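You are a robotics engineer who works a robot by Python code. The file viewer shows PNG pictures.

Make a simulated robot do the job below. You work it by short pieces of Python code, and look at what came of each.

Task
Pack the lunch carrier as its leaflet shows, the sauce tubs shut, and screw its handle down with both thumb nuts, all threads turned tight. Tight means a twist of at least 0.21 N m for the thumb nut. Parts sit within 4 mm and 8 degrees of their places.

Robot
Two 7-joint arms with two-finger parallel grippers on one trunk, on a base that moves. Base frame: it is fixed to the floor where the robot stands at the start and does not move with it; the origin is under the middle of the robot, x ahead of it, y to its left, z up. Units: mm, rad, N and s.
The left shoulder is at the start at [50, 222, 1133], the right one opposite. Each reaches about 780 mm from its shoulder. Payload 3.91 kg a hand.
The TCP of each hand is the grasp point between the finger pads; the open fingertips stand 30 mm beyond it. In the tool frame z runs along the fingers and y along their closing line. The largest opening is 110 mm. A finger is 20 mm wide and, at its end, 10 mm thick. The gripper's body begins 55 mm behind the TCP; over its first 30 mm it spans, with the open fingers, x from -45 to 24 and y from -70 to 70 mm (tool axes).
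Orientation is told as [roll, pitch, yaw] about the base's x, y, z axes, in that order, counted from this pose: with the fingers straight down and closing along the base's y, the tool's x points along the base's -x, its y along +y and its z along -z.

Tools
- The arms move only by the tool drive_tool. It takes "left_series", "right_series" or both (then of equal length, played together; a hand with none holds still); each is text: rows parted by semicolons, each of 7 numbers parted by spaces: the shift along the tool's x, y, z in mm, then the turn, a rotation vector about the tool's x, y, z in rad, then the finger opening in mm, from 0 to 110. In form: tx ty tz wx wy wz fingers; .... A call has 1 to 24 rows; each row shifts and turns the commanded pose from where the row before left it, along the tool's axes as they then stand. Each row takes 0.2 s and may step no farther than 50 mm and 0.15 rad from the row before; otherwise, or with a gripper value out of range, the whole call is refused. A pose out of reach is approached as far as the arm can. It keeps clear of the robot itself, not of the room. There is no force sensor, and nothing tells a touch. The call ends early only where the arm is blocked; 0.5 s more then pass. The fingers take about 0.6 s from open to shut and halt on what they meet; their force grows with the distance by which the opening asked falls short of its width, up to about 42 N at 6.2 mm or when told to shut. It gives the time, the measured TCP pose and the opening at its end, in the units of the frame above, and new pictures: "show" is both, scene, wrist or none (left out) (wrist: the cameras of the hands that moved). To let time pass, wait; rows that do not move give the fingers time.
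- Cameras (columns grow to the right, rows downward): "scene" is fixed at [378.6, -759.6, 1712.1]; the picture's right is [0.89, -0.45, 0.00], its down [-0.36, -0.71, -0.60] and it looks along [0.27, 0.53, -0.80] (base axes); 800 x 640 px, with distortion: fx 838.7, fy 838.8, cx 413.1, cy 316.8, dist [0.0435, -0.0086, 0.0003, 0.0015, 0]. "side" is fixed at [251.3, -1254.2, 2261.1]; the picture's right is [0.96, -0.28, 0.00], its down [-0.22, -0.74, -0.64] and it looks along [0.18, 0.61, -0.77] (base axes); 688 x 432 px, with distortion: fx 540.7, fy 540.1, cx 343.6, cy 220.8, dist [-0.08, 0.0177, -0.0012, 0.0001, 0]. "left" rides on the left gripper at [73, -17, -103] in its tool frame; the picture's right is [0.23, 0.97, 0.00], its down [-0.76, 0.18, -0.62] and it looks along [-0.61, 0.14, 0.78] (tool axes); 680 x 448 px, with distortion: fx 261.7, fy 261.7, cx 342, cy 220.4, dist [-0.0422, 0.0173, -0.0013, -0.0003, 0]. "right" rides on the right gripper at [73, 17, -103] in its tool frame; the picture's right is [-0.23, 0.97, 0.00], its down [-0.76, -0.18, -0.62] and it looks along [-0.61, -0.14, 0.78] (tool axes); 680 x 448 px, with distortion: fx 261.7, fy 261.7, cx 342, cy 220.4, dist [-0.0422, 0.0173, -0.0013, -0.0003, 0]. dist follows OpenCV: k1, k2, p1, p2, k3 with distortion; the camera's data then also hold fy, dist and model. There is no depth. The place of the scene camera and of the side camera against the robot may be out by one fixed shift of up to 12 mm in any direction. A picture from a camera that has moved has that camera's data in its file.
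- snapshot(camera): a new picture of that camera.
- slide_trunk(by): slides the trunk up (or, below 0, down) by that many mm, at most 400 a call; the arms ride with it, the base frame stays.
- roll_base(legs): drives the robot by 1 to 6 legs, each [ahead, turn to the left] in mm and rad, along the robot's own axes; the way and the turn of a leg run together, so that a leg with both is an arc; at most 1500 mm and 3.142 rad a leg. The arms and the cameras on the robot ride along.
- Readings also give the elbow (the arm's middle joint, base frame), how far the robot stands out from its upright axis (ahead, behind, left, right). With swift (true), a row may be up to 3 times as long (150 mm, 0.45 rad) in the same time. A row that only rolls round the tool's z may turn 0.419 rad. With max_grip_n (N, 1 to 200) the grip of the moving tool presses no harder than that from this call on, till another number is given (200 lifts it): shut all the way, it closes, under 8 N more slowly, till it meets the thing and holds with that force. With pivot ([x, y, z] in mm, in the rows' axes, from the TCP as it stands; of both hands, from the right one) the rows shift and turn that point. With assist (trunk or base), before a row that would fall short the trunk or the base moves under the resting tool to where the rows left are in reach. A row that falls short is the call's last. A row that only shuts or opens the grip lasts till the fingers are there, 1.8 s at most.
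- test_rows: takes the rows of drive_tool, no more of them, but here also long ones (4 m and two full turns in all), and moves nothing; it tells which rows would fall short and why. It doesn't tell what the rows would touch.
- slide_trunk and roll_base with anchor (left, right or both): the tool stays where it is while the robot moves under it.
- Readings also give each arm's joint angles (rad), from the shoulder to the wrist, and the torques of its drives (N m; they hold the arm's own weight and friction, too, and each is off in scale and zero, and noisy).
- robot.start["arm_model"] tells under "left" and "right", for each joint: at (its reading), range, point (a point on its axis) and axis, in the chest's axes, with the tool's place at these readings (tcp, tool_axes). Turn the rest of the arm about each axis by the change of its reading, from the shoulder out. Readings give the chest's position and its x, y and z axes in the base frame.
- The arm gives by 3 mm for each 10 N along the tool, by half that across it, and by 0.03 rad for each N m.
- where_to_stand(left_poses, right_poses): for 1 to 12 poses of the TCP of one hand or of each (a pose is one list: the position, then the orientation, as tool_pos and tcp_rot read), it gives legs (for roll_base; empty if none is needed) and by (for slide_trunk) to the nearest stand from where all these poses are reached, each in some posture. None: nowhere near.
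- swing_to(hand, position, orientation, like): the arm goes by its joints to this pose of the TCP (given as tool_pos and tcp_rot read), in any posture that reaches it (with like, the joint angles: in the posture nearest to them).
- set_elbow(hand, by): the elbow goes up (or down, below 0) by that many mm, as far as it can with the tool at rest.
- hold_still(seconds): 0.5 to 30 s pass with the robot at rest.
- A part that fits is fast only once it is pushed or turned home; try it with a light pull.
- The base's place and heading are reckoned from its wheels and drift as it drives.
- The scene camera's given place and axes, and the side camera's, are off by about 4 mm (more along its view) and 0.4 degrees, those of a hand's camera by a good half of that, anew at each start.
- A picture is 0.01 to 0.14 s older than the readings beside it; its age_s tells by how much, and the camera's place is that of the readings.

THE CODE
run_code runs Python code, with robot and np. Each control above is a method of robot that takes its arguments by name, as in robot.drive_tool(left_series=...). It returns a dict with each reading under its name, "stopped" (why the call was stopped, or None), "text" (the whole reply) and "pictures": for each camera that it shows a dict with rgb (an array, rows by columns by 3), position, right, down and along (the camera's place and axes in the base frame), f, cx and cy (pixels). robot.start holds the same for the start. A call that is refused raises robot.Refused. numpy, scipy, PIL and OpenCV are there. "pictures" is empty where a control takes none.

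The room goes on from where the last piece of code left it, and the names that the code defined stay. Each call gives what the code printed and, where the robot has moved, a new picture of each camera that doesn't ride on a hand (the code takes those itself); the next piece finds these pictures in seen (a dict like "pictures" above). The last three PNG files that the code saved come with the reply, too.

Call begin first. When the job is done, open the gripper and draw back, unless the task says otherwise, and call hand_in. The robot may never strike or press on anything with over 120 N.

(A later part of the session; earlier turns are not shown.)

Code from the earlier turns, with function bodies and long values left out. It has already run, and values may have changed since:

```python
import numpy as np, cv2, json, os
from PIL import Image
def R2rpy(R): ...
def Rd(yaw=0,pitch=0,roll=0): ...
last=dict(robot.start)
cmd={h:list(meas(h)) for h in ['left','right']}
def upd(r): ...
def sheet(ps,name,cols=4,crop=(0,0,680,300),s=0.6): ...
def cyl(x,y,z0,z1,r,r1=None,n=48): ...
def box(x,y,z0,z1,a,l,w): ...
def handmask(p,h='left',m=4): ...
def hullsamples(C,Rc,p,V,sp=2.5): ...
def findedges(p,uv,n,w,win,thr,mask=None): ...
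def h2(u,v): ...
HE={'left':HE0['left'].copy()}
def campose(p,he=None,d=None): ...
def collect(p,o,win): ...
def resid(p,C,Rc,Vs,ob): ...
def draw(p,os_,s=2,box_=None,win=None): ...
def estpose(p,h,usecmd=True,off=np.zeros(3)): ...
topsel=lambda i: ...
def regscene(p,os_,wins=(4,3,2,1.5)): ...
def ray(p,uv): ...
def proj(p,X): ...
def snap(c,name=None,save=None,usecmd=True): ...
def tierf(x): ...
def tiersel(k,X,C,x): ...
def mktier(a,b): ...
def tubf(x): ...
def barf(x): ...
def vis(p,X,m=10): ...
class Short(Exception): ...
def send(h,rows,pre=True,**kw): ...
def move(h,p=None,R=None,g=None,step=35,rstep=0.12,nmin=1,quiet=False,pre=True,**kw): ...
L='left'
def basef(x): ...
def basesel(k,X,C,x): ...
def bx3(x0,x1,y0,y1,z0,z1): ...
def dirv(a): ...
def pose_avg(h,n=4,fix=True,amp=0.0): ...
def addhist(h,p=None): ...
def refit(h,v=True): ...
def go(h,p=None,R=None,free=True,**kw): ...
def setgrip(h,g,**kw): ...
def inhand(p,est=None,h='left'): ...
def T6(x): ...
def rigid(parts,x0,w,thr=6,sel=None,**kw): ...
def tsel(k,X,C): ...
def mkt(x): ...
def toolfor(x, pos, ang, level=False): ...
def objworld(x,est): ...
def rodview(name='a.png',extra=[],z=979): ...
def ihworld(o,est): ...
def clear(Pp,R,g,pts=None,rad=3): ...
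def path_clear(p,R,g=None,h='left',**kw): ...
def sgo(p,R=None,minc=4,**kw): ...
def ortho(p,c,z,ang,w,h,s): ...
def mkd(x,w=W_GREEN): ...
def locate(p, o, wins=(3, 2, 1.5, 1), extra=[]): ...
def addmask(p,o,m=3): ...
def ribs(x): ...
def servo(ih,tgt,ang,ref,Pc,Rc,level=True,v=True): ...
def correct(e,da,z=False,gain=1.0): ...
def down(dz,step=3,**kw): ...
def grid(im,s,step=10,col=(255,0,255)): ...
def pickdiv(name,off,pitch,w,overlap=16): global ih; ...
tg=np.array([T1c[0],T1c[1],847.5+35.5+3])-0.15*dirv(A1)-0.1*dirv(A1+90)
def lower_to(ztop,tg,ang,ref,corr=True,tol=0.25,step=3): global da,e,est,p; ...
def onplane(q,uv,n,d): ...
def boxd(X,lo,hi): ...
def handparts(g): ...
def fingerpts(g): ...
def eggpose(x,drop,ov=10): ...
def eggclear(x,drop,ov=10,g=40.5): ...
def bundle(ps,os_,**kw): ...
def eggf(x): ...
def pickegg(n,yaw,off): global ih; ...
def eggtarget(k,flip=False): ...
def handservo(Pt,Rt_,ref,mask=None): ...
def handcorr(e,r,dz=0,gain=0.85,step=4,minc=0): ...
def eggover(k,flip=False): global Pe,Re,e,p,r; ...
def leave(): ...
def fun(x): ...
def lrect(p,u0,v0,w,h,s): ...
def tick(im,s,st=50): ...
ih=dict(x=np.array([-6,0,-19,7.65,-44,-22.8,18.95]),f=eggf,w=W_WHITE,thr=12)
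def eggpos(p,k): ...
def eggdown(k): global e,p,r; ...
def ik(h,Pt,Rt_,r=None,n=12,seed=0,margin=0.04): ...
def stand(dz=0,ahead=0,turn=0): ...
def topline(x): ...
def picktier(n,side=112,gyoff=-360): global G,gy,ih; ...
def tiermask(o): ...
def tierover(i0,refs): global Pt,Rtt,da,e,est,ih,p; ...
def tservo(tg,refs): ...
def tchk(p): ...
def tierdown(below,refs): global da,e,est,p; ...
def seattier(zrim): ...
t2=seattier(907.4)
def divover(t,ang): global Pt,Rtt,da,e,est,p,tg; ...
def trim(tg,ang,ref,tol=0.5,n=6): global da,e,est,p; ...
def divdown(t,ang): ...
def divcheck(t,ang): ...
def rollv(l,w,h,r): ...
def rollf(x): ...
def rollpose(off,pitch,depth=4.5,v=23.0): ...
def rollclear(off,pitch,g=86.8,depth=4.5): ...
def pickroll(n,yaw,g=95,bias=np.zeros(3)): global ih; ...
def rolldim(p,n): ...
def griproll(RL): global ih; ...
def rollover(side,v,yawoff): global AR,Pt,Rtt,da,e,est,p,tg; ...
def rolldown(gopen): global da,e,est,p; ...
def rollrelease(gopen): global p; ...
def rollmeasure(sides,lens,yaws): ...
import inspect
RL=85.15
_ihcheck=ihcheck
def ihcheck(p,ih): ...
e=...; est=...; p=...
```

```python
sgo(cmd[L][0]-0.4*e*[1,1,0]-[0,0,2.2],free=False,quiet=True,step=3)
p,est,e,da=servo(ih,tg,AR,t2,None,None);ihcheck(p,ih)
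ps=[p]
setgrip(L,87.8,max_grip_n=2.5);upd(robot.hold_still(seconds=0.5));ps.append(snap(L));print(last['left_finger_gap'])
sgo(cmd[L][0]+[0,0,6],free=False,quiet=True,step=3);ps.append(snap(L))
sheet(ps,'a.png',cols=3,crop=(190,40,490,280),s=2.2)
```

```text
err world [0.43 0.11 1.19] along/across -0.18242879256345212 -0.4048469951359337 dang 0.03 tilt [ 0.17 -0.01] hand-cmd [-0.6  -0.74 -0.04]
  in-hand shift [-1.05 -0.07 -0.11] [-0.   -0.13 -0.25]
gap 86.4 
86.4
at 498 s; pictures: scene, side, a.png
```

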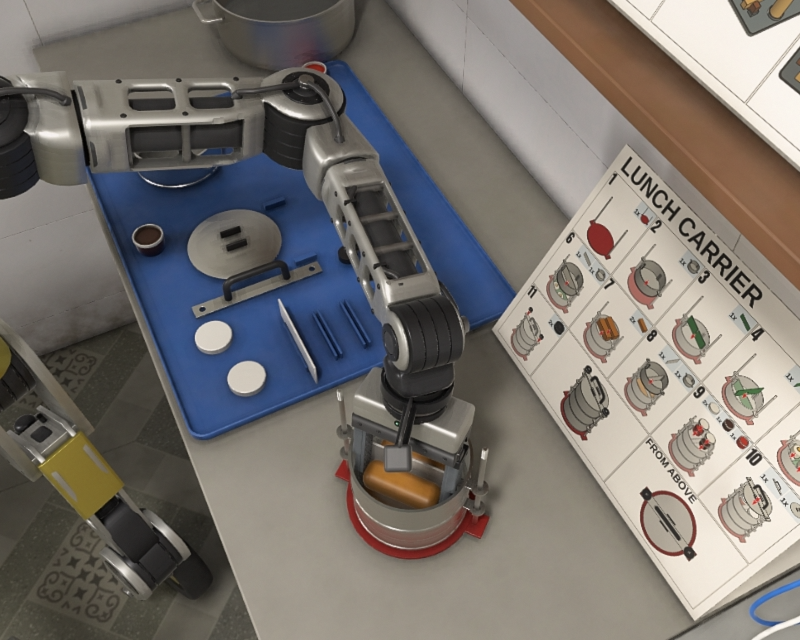

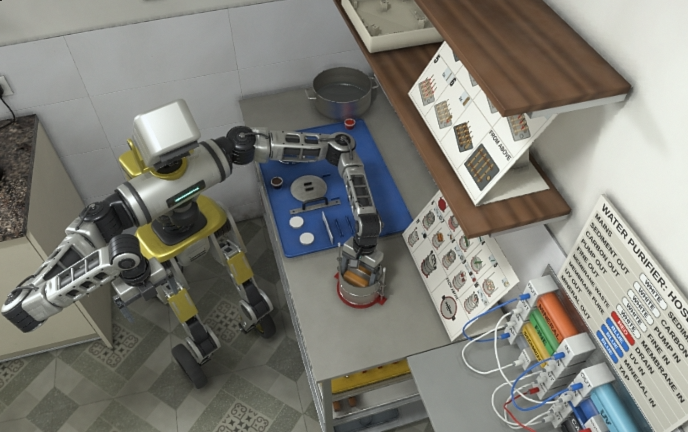

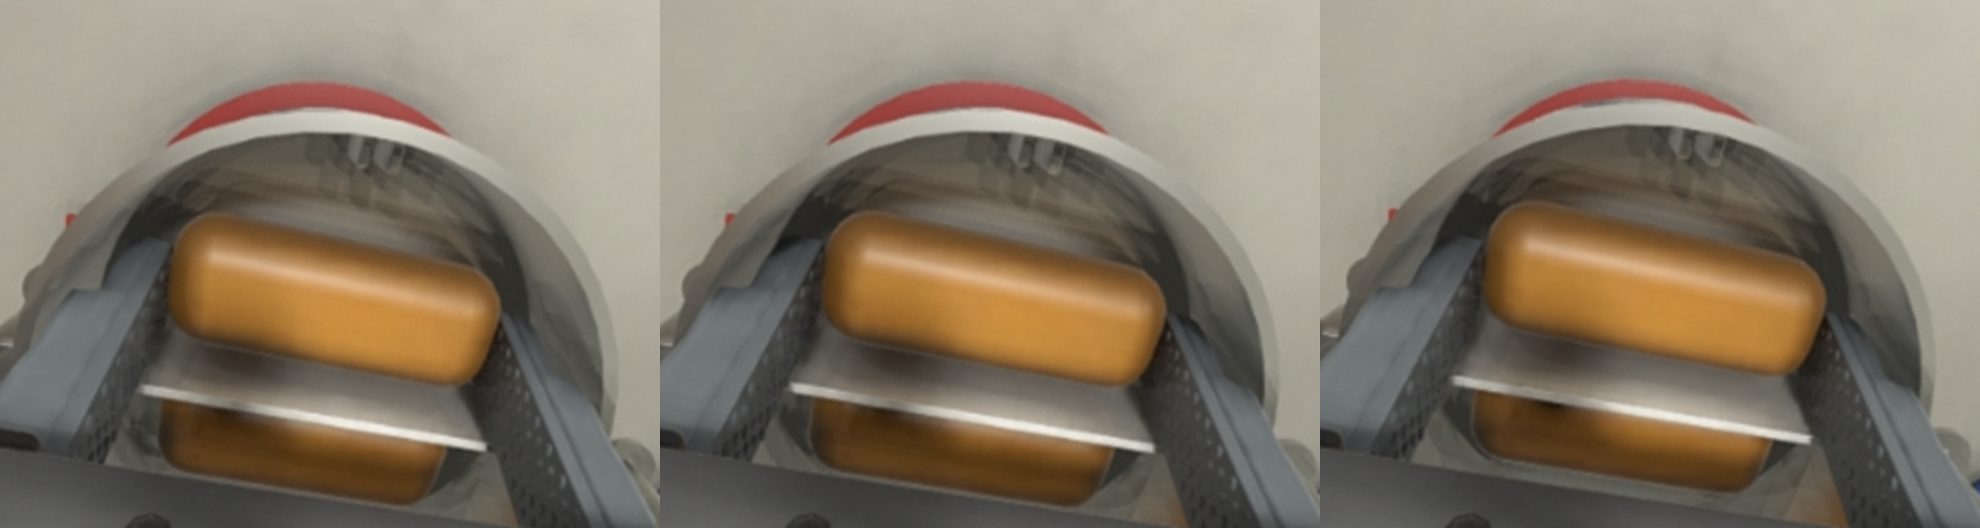

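```python
sgo(cmd[L][0]+[0,0,10],free=False,quiet=True,step=3);ps=[snap(L)];print(last['left_finger_gap'])
sgo(cmd[L][0]+[0,0,30],free=False,quiet=True,step=6);ps.append(snap(L));print(last['left_finger_gap'])
sheet(ps,'b.png',cols=2,crop=(190,20,490,260),s=2.6)
rollmeasure([1,-1],[76.2,84],[38,-52,-142,-232])
```

```text
87.4
87.4
n 88 median |r| 0.614 inl 0.49
roll u,v 0.6824561177706921 20.494074207094833 ang 0.9566545993874058 len 78.00348020944284
n 234 median |r| 0.391 inl 0.7
roll u,v -1.6050801335071612 -23.34532837128291 ang -0.8604604934096756 len 85.01658793832202
at 513 s; pictures: scene, side, b.png, a.png
```

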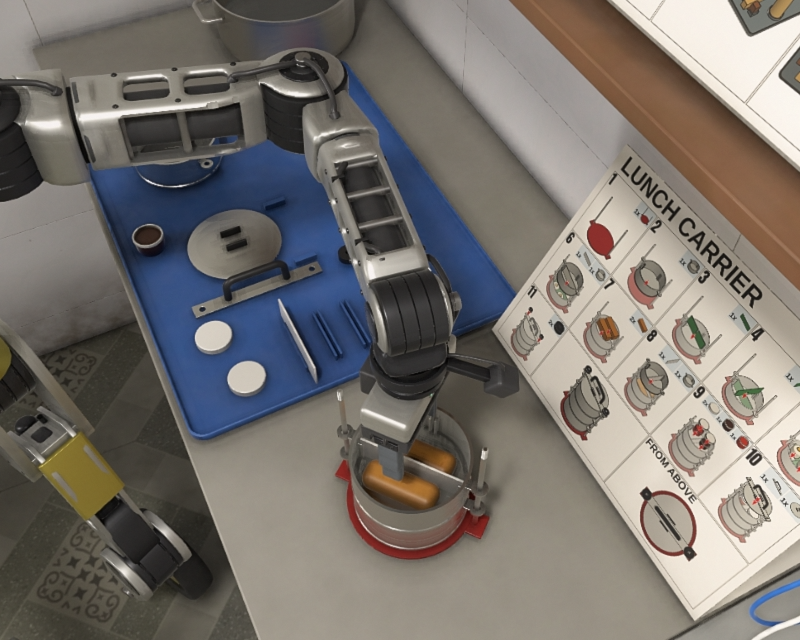

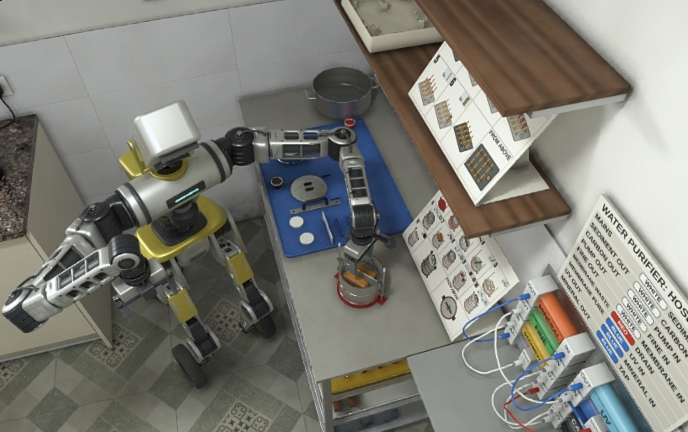

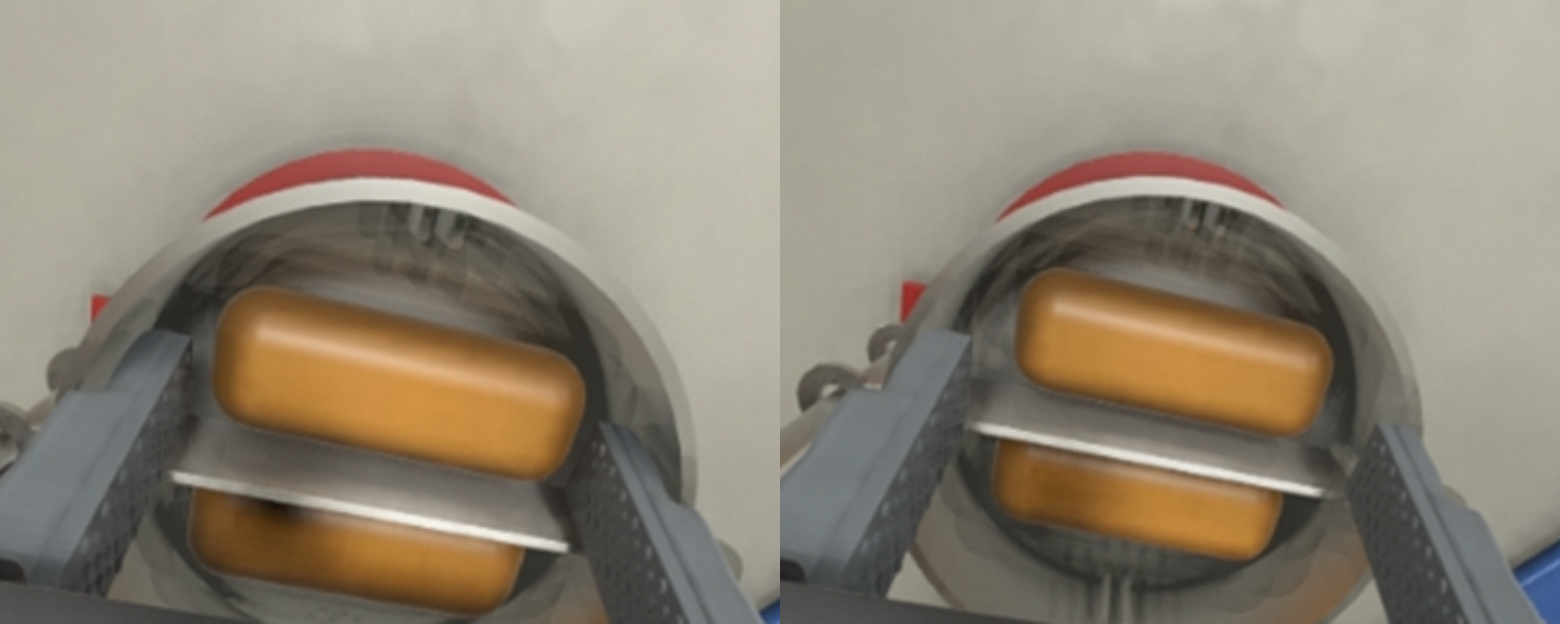

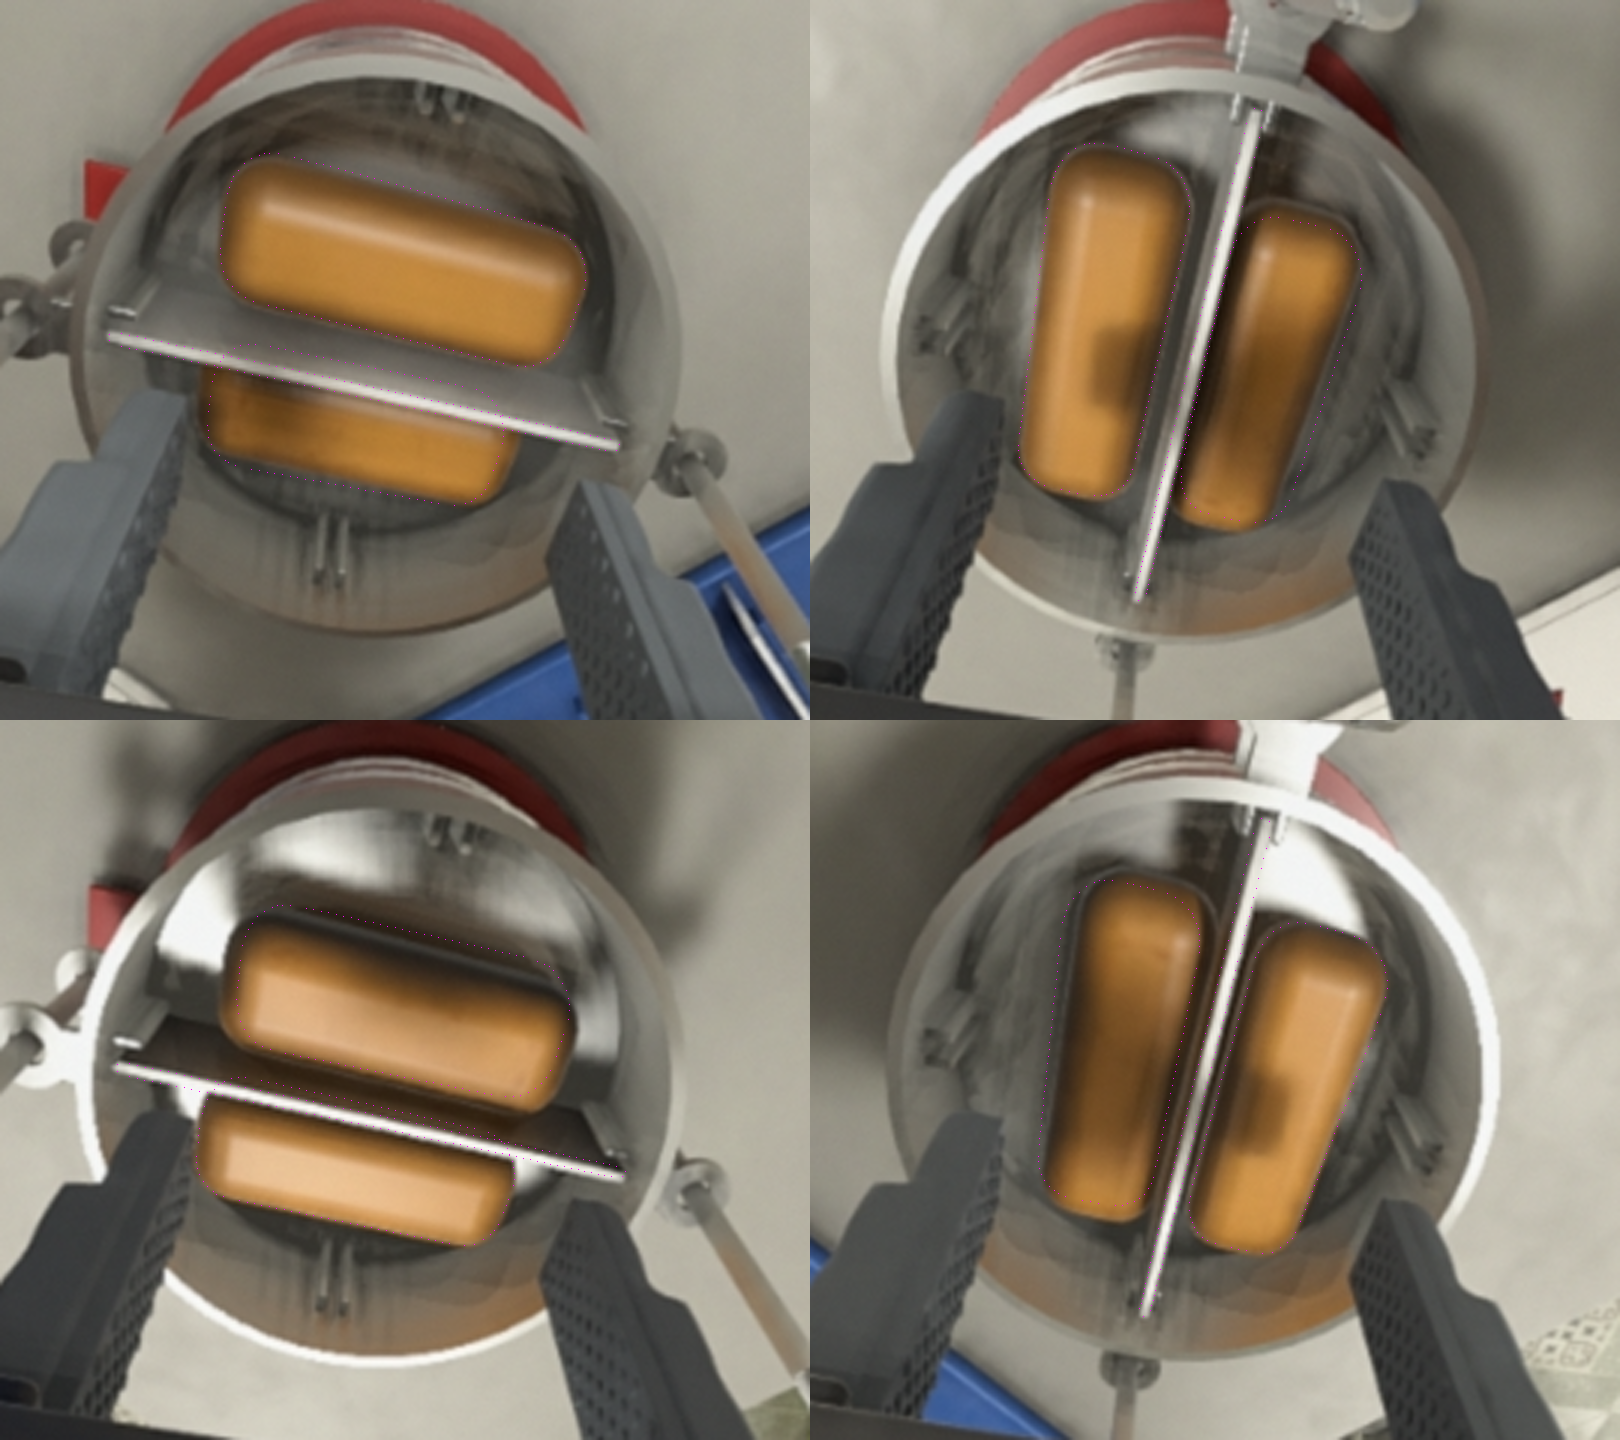

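```python
print(np.degrees(R2rpy(cmd[L][1])),last['left_joint angles'])
```

```text
[ -0.    -0.   127.99] [1.468, 1.002, -1.478, 1.599, 1.511, -1.581, -2.307]
at 513 s; pictures: none, as the robot has not moved
```

```python
a2=np.degrees(t2['x'][5]);c2=np.r_[t2['x'][:2],0]
vs=[]
def camover(pt,yaw,z,pitch=0):
    R=Rd(yaw,pitch);off=R@HE[L][:3];return np.r_[pt[:2]-off[:2],z],R
for yaw,du in ((-232,30),(-142,0),(-52,-30)):
    pt=c2+23*dirv(a2+90)+du*dirv(a2)
    P_,R_=camover(pt,yaw,1025,30)
    sgo([cmd[L][0][0],cmd[L][0][1],1025],quiet=True)
    sgo(P_,R_,quiet=True);q=snap(L);locate(q,t2);vs.append(q);print(campose(q)[0],q['d'][:3])
def showrolls(vs,z=873):
    ims=[]
    for q in vs:
        im=ortho(q,c2,z,a2,120,110,7).astype(float);im=(255*(im/255)**0.6).astype(np.uint8).copy()
        for sgn in(1,-1):
            for vv in(23-15.7,23+15.7): 
                y=int((55-sgn*vv)*7)
                for x in range(0,840,24): cv2.line(im,(x,y),(x+4,y),(255,0,255),1)
        ims.append(im)
    return ims
ims=showrolls(vs)
Image.fromarray(np.vstack([np.hstack(ims[:2]),np.hstack([ims[2],ims[2]*0])])).save('a.png')
```

```text
[ 602.39 -402.89 1150.94] [ 0.17 -0.11  0.74]
[ 584.08 -379.29 1150.48] [ 0.5  -0.4   0.16]
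[ 564.65 -355.5  1150.86] [0.45 0.3  0.38]
at 523 s; pictures: scene, side, a.png
```

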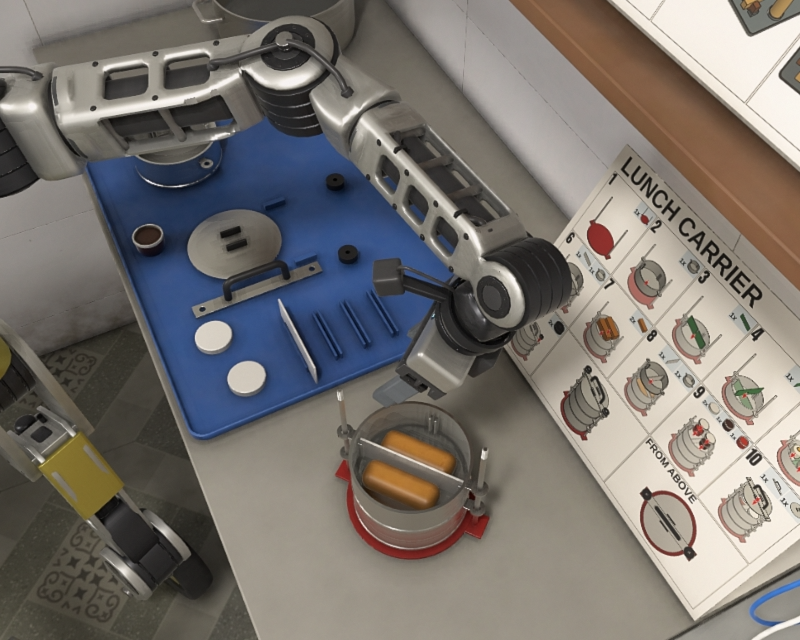

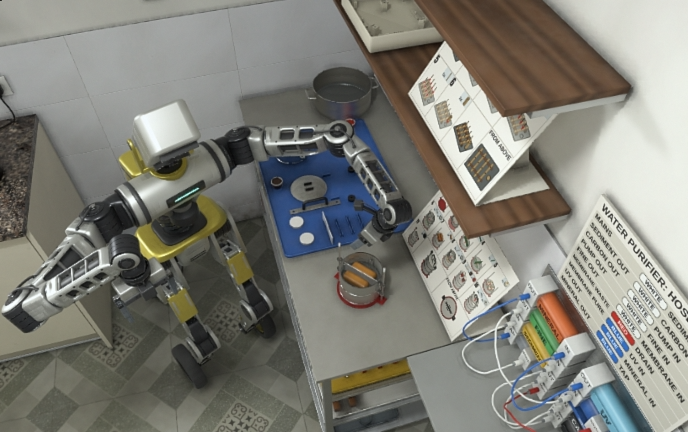

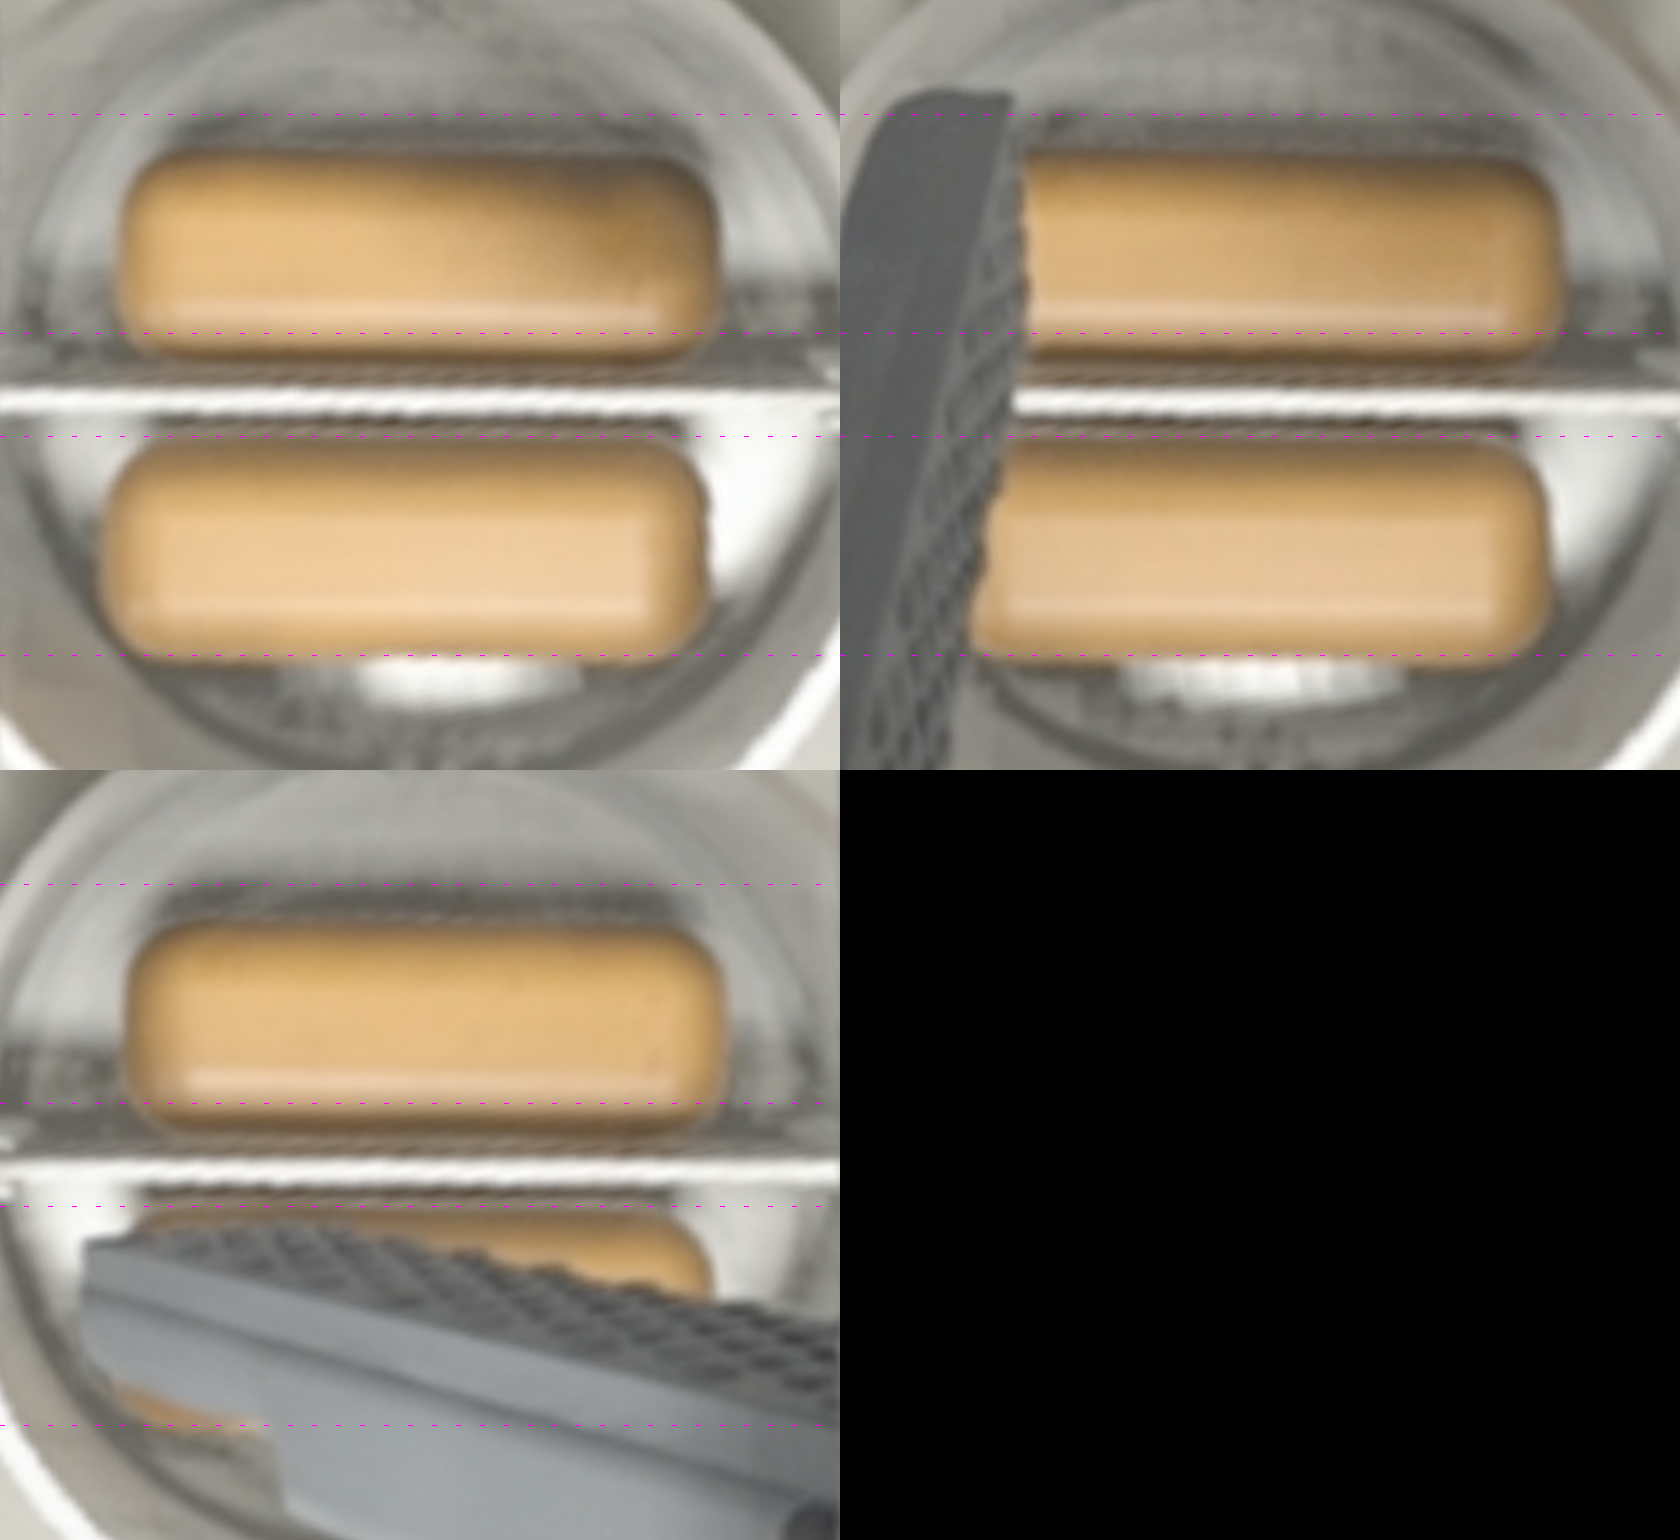

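```python
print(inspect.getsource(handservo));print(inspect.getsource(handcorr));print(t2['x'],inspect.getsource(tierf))
Rh=Rd(a2-90);Ph=c2+0.3*dirv(a2)+13.6*dirv(a2+90)+[0,0,t2['x'][2]+1.0]
print(Ph,clear(Ph,Rh,91))
sgo(np.r_[Ph[:2],1025],Rh,quiet=True,g=91,max_grip_n=2.5)
sgo(Ph+[0,0,45],Rh,quiet=True,step=15)
p=snap(L);est=locate(p,t2);print(est[0]-Ph,np.degrees(R2rpy(est[1])))
```

```text
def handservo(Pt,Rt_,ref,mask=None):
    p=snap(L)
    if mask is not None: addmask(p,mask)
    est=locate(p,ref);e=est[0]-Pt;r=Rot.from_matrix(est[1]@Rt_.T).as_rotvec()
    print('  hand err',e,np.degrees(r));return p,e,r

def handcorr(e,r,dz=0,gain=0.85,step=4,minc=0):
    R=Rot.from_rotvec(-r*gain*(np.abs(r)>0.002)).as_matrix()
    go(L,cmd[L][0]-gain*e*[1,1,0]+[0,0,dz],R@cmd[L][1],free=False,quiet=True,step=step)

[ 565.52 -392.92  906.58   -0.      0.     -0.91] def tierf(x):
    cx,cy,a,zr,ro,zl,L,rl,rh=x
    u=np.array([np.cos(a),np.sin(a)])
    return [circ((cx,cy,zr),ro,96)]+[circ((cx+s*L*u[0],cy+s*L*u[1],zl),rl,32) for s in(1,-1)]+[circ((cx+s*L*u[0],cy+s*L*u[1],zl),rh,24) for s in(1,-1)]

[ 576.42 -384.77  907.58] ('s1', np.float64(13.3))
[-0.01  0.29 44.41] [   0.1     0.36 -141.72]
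at 527 s; pictures: scene, side
```

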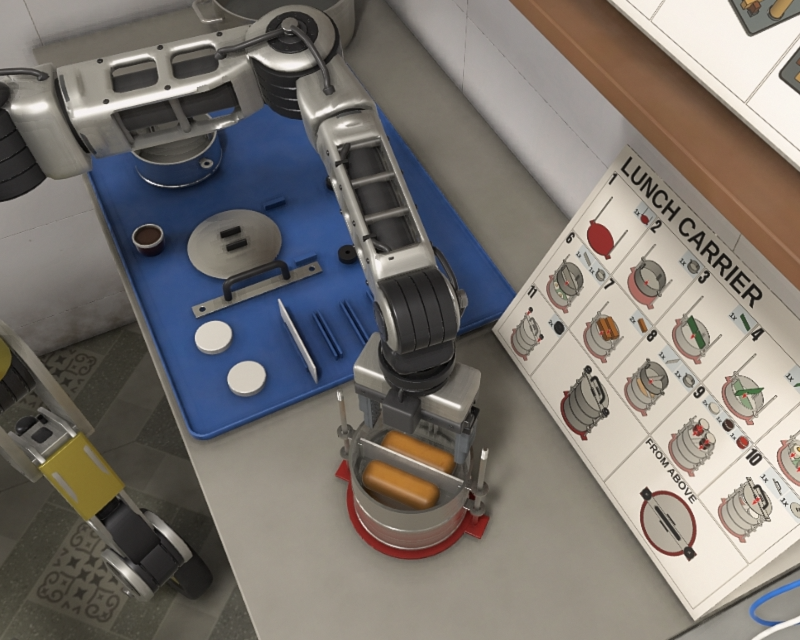

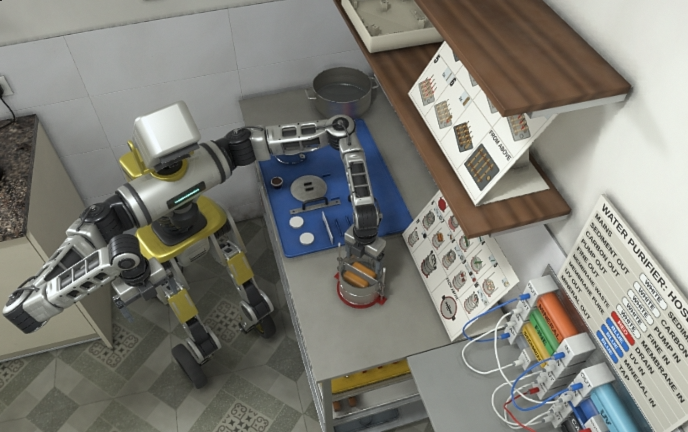

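```python
p,e,r=handservo(Ph,Rh,t2);ps=[]
for z in (22,8,0):
    handcorr(e,r,z-e[2],gain=0.45);p,e,r=handservo(Ph,Rh,t2);ps.append(p)
print(last['left_finger_gap'])
sheet(ps,'a.png',cols=3,crop=(190,40,490,280),s=2.2)
```

```text
hand err [-0.01  0.3  44.38] [ 0.15 -0.35  0.21]
  hand err [ 0.24  0.85 22.01] [ 0.19 -0.34  0.27]
  hand err [0.49 0.22 6.66] [ 0.06 -0.02 -0.08]
  hand err [0.05 0.44 0.65] [ 0.09 -0.   -0.09]
91.4
at 531 s; pictures: scene, side, a.png
```

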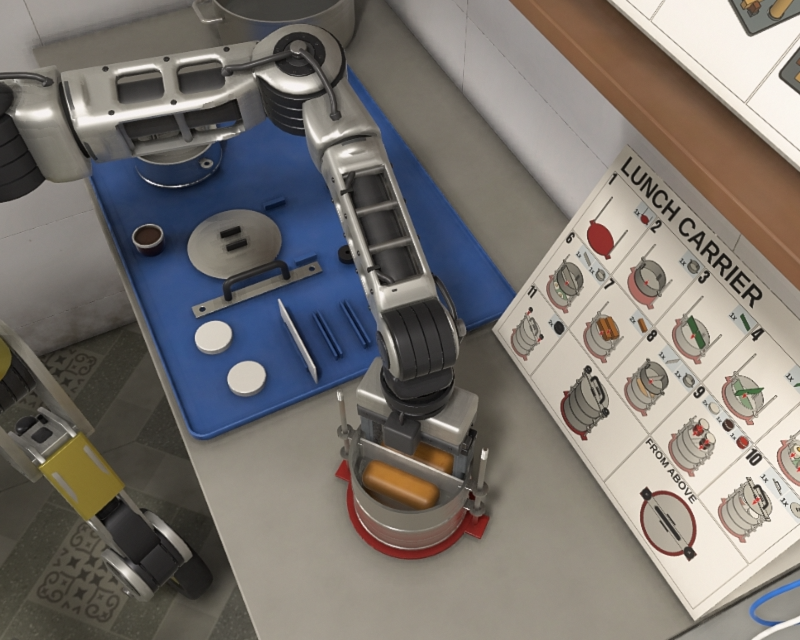

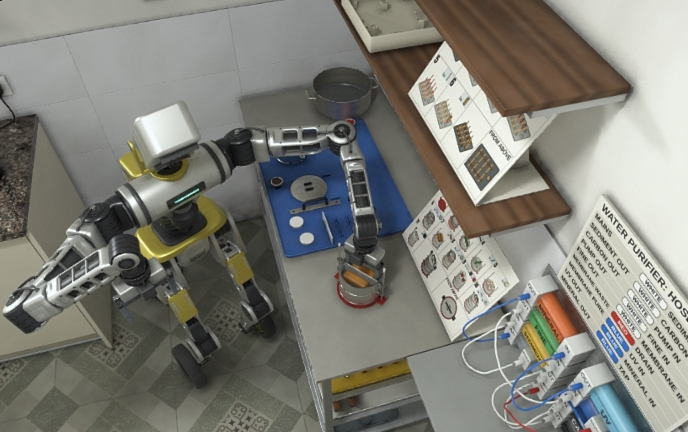

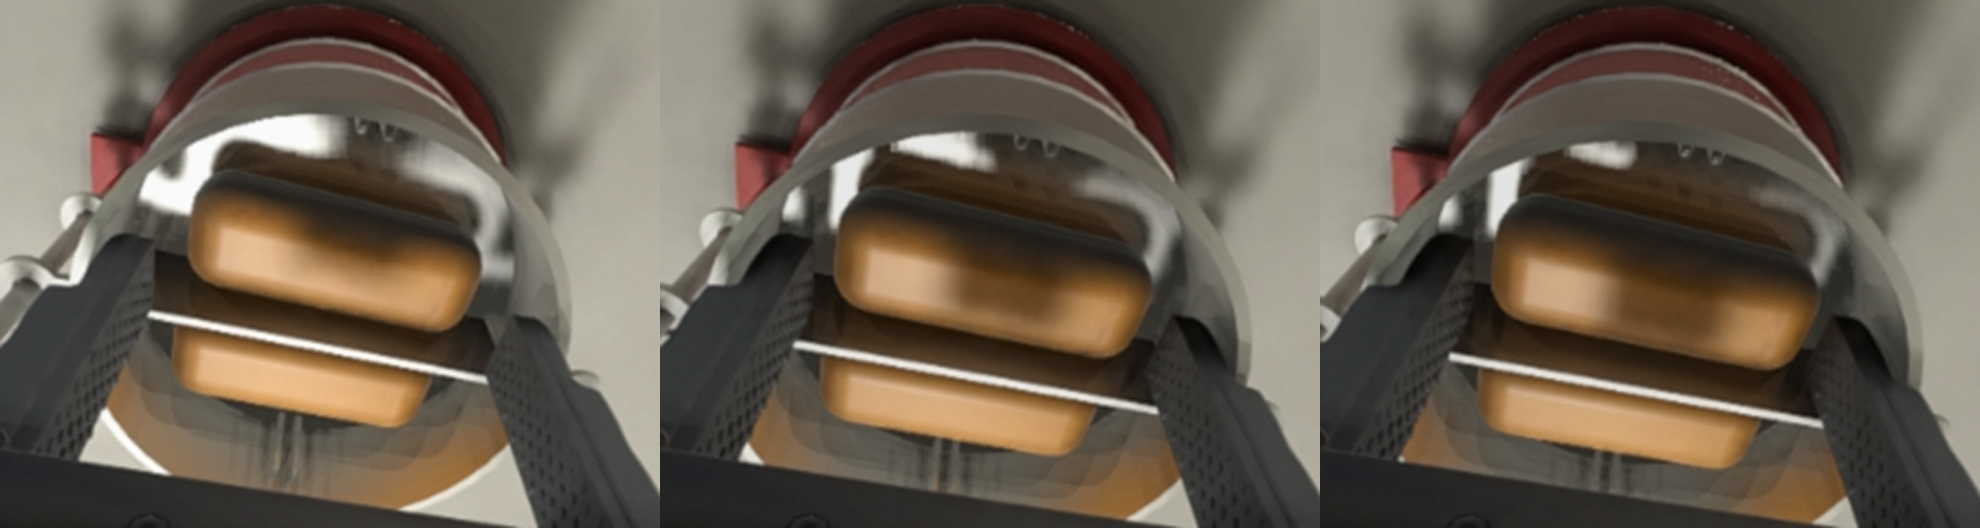

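```python
Vv=dirv(a2+90)
down(0.8)
setgrip(L,81.0,max_grip_n=2.5);upd(robot.hold_still(seconds=1.5));print(last['left_finger_gap'])
ps=[snap(L)];est0=locate(ps[0],t2)
down(-2.0)
sgo(cmd[L][0]+4.8*Vv,free=False,quiet=True,step=1.5)
p=snap(L);est=locate(p,t2);ps.append(p);d=est[0]-est0[0];print('moved u,v,z',d@dirv(a2),d@Vv,d[2],last['left_finger_gap'])
sheet(ps,'a.png',cols=2,crop=(190,40,490,280),s=3)
```

```text
gap 79.9 
80.3
moved u,v,z 0.538978612853642 4.243996147692865 2.1531392933610505 80.7
at 536 s; pictures: scene, side, a.png
```

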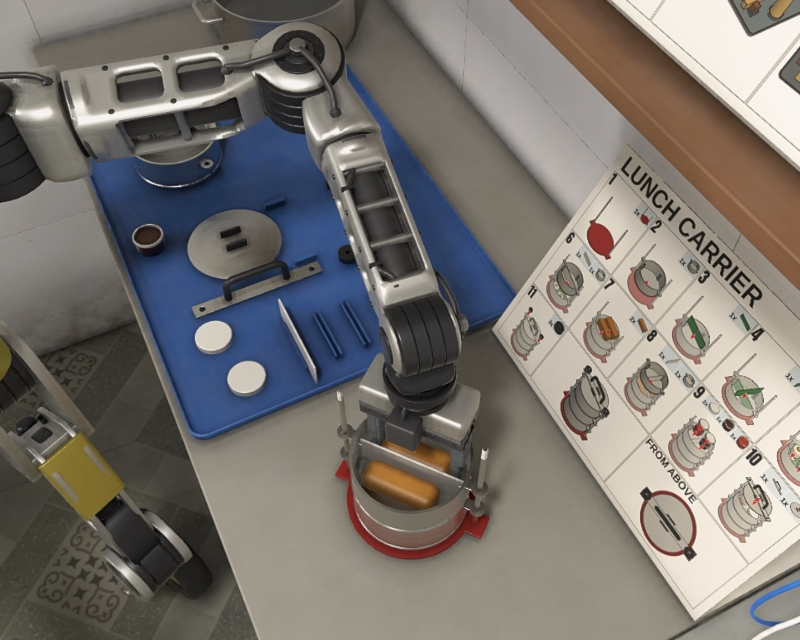

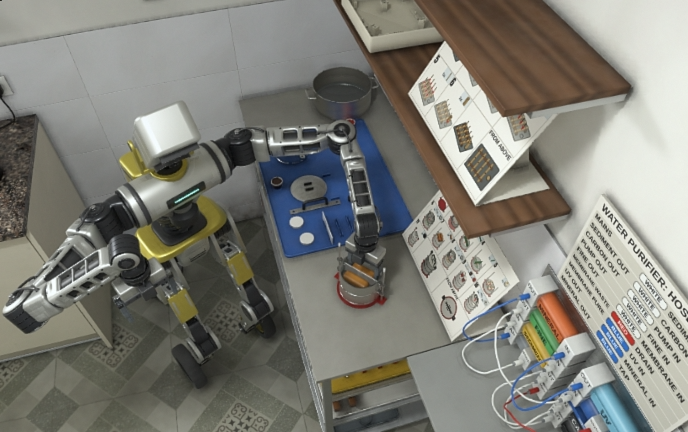

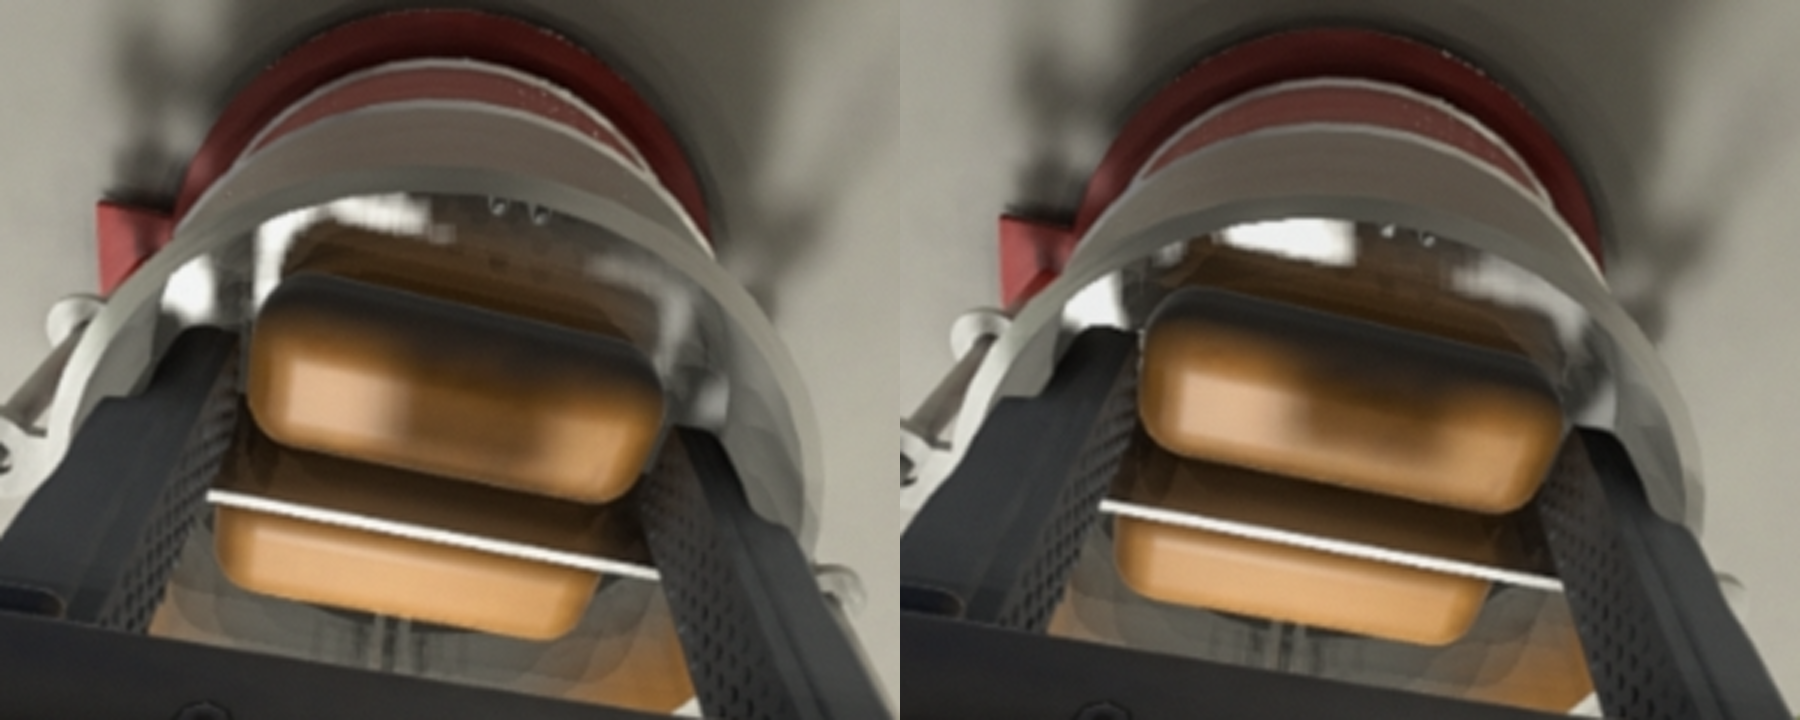

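```python
setgrip(L,86.5,max_grip_n=2.5)
sgo(cmd[L][0]-5.2*Vv,free=False,quiet=True,step=2)
Ph2=Ph-0.3*Vv-[0,0,4.2]
p,e,r=handservo(Ph2,Rh,t2)
handcorr(e,r,-e[2],gain=0.5,step=2);p,e,r=handservo(Ph2,Rh,t2);print(last['left_finger_gap'])
ps=[p]
setgrip(L,81.0,max_grip_n=2.5);upd(robot.hold_still(seconds=1.0));print(last['left_finger_gap'])
ps.append(snap(L));est0=locate(ps[-1],t2)
sgo(cmd[L][0]+5.0*Vv+[0,0,0.8],free=False,quiet=True,step=1.5)
p=snap(L);est=locate(p,t2);ps.append(p);d=est[0]-est0[0];print('moved u,v,z',d@dirv(a2),d@Vv,d[2],last['left_finger_gap'])
sheet(ps,'a.png',cols=3,crop=(190,40,490,280),s=2.2)
ims=showrolls(ps[1:]);Image.fromarray(np.hstack(ims)).save('b.png')
```

```text
gap 86.9 
  hand err [-0.02 -0.28  6.07] [ 0.02 -0.01 -0.12]
  hand err [ 0.02 -0.37  3.16] [-0.14 -0.19 -0.  ]
86.8
gap 80.2 
81.3
moved u,v,z -1.6428817527193647 3.9079995456269483 -1.8475298148231332 81.2
at 542 s; pictures: scene, side, a.png, b.png
```

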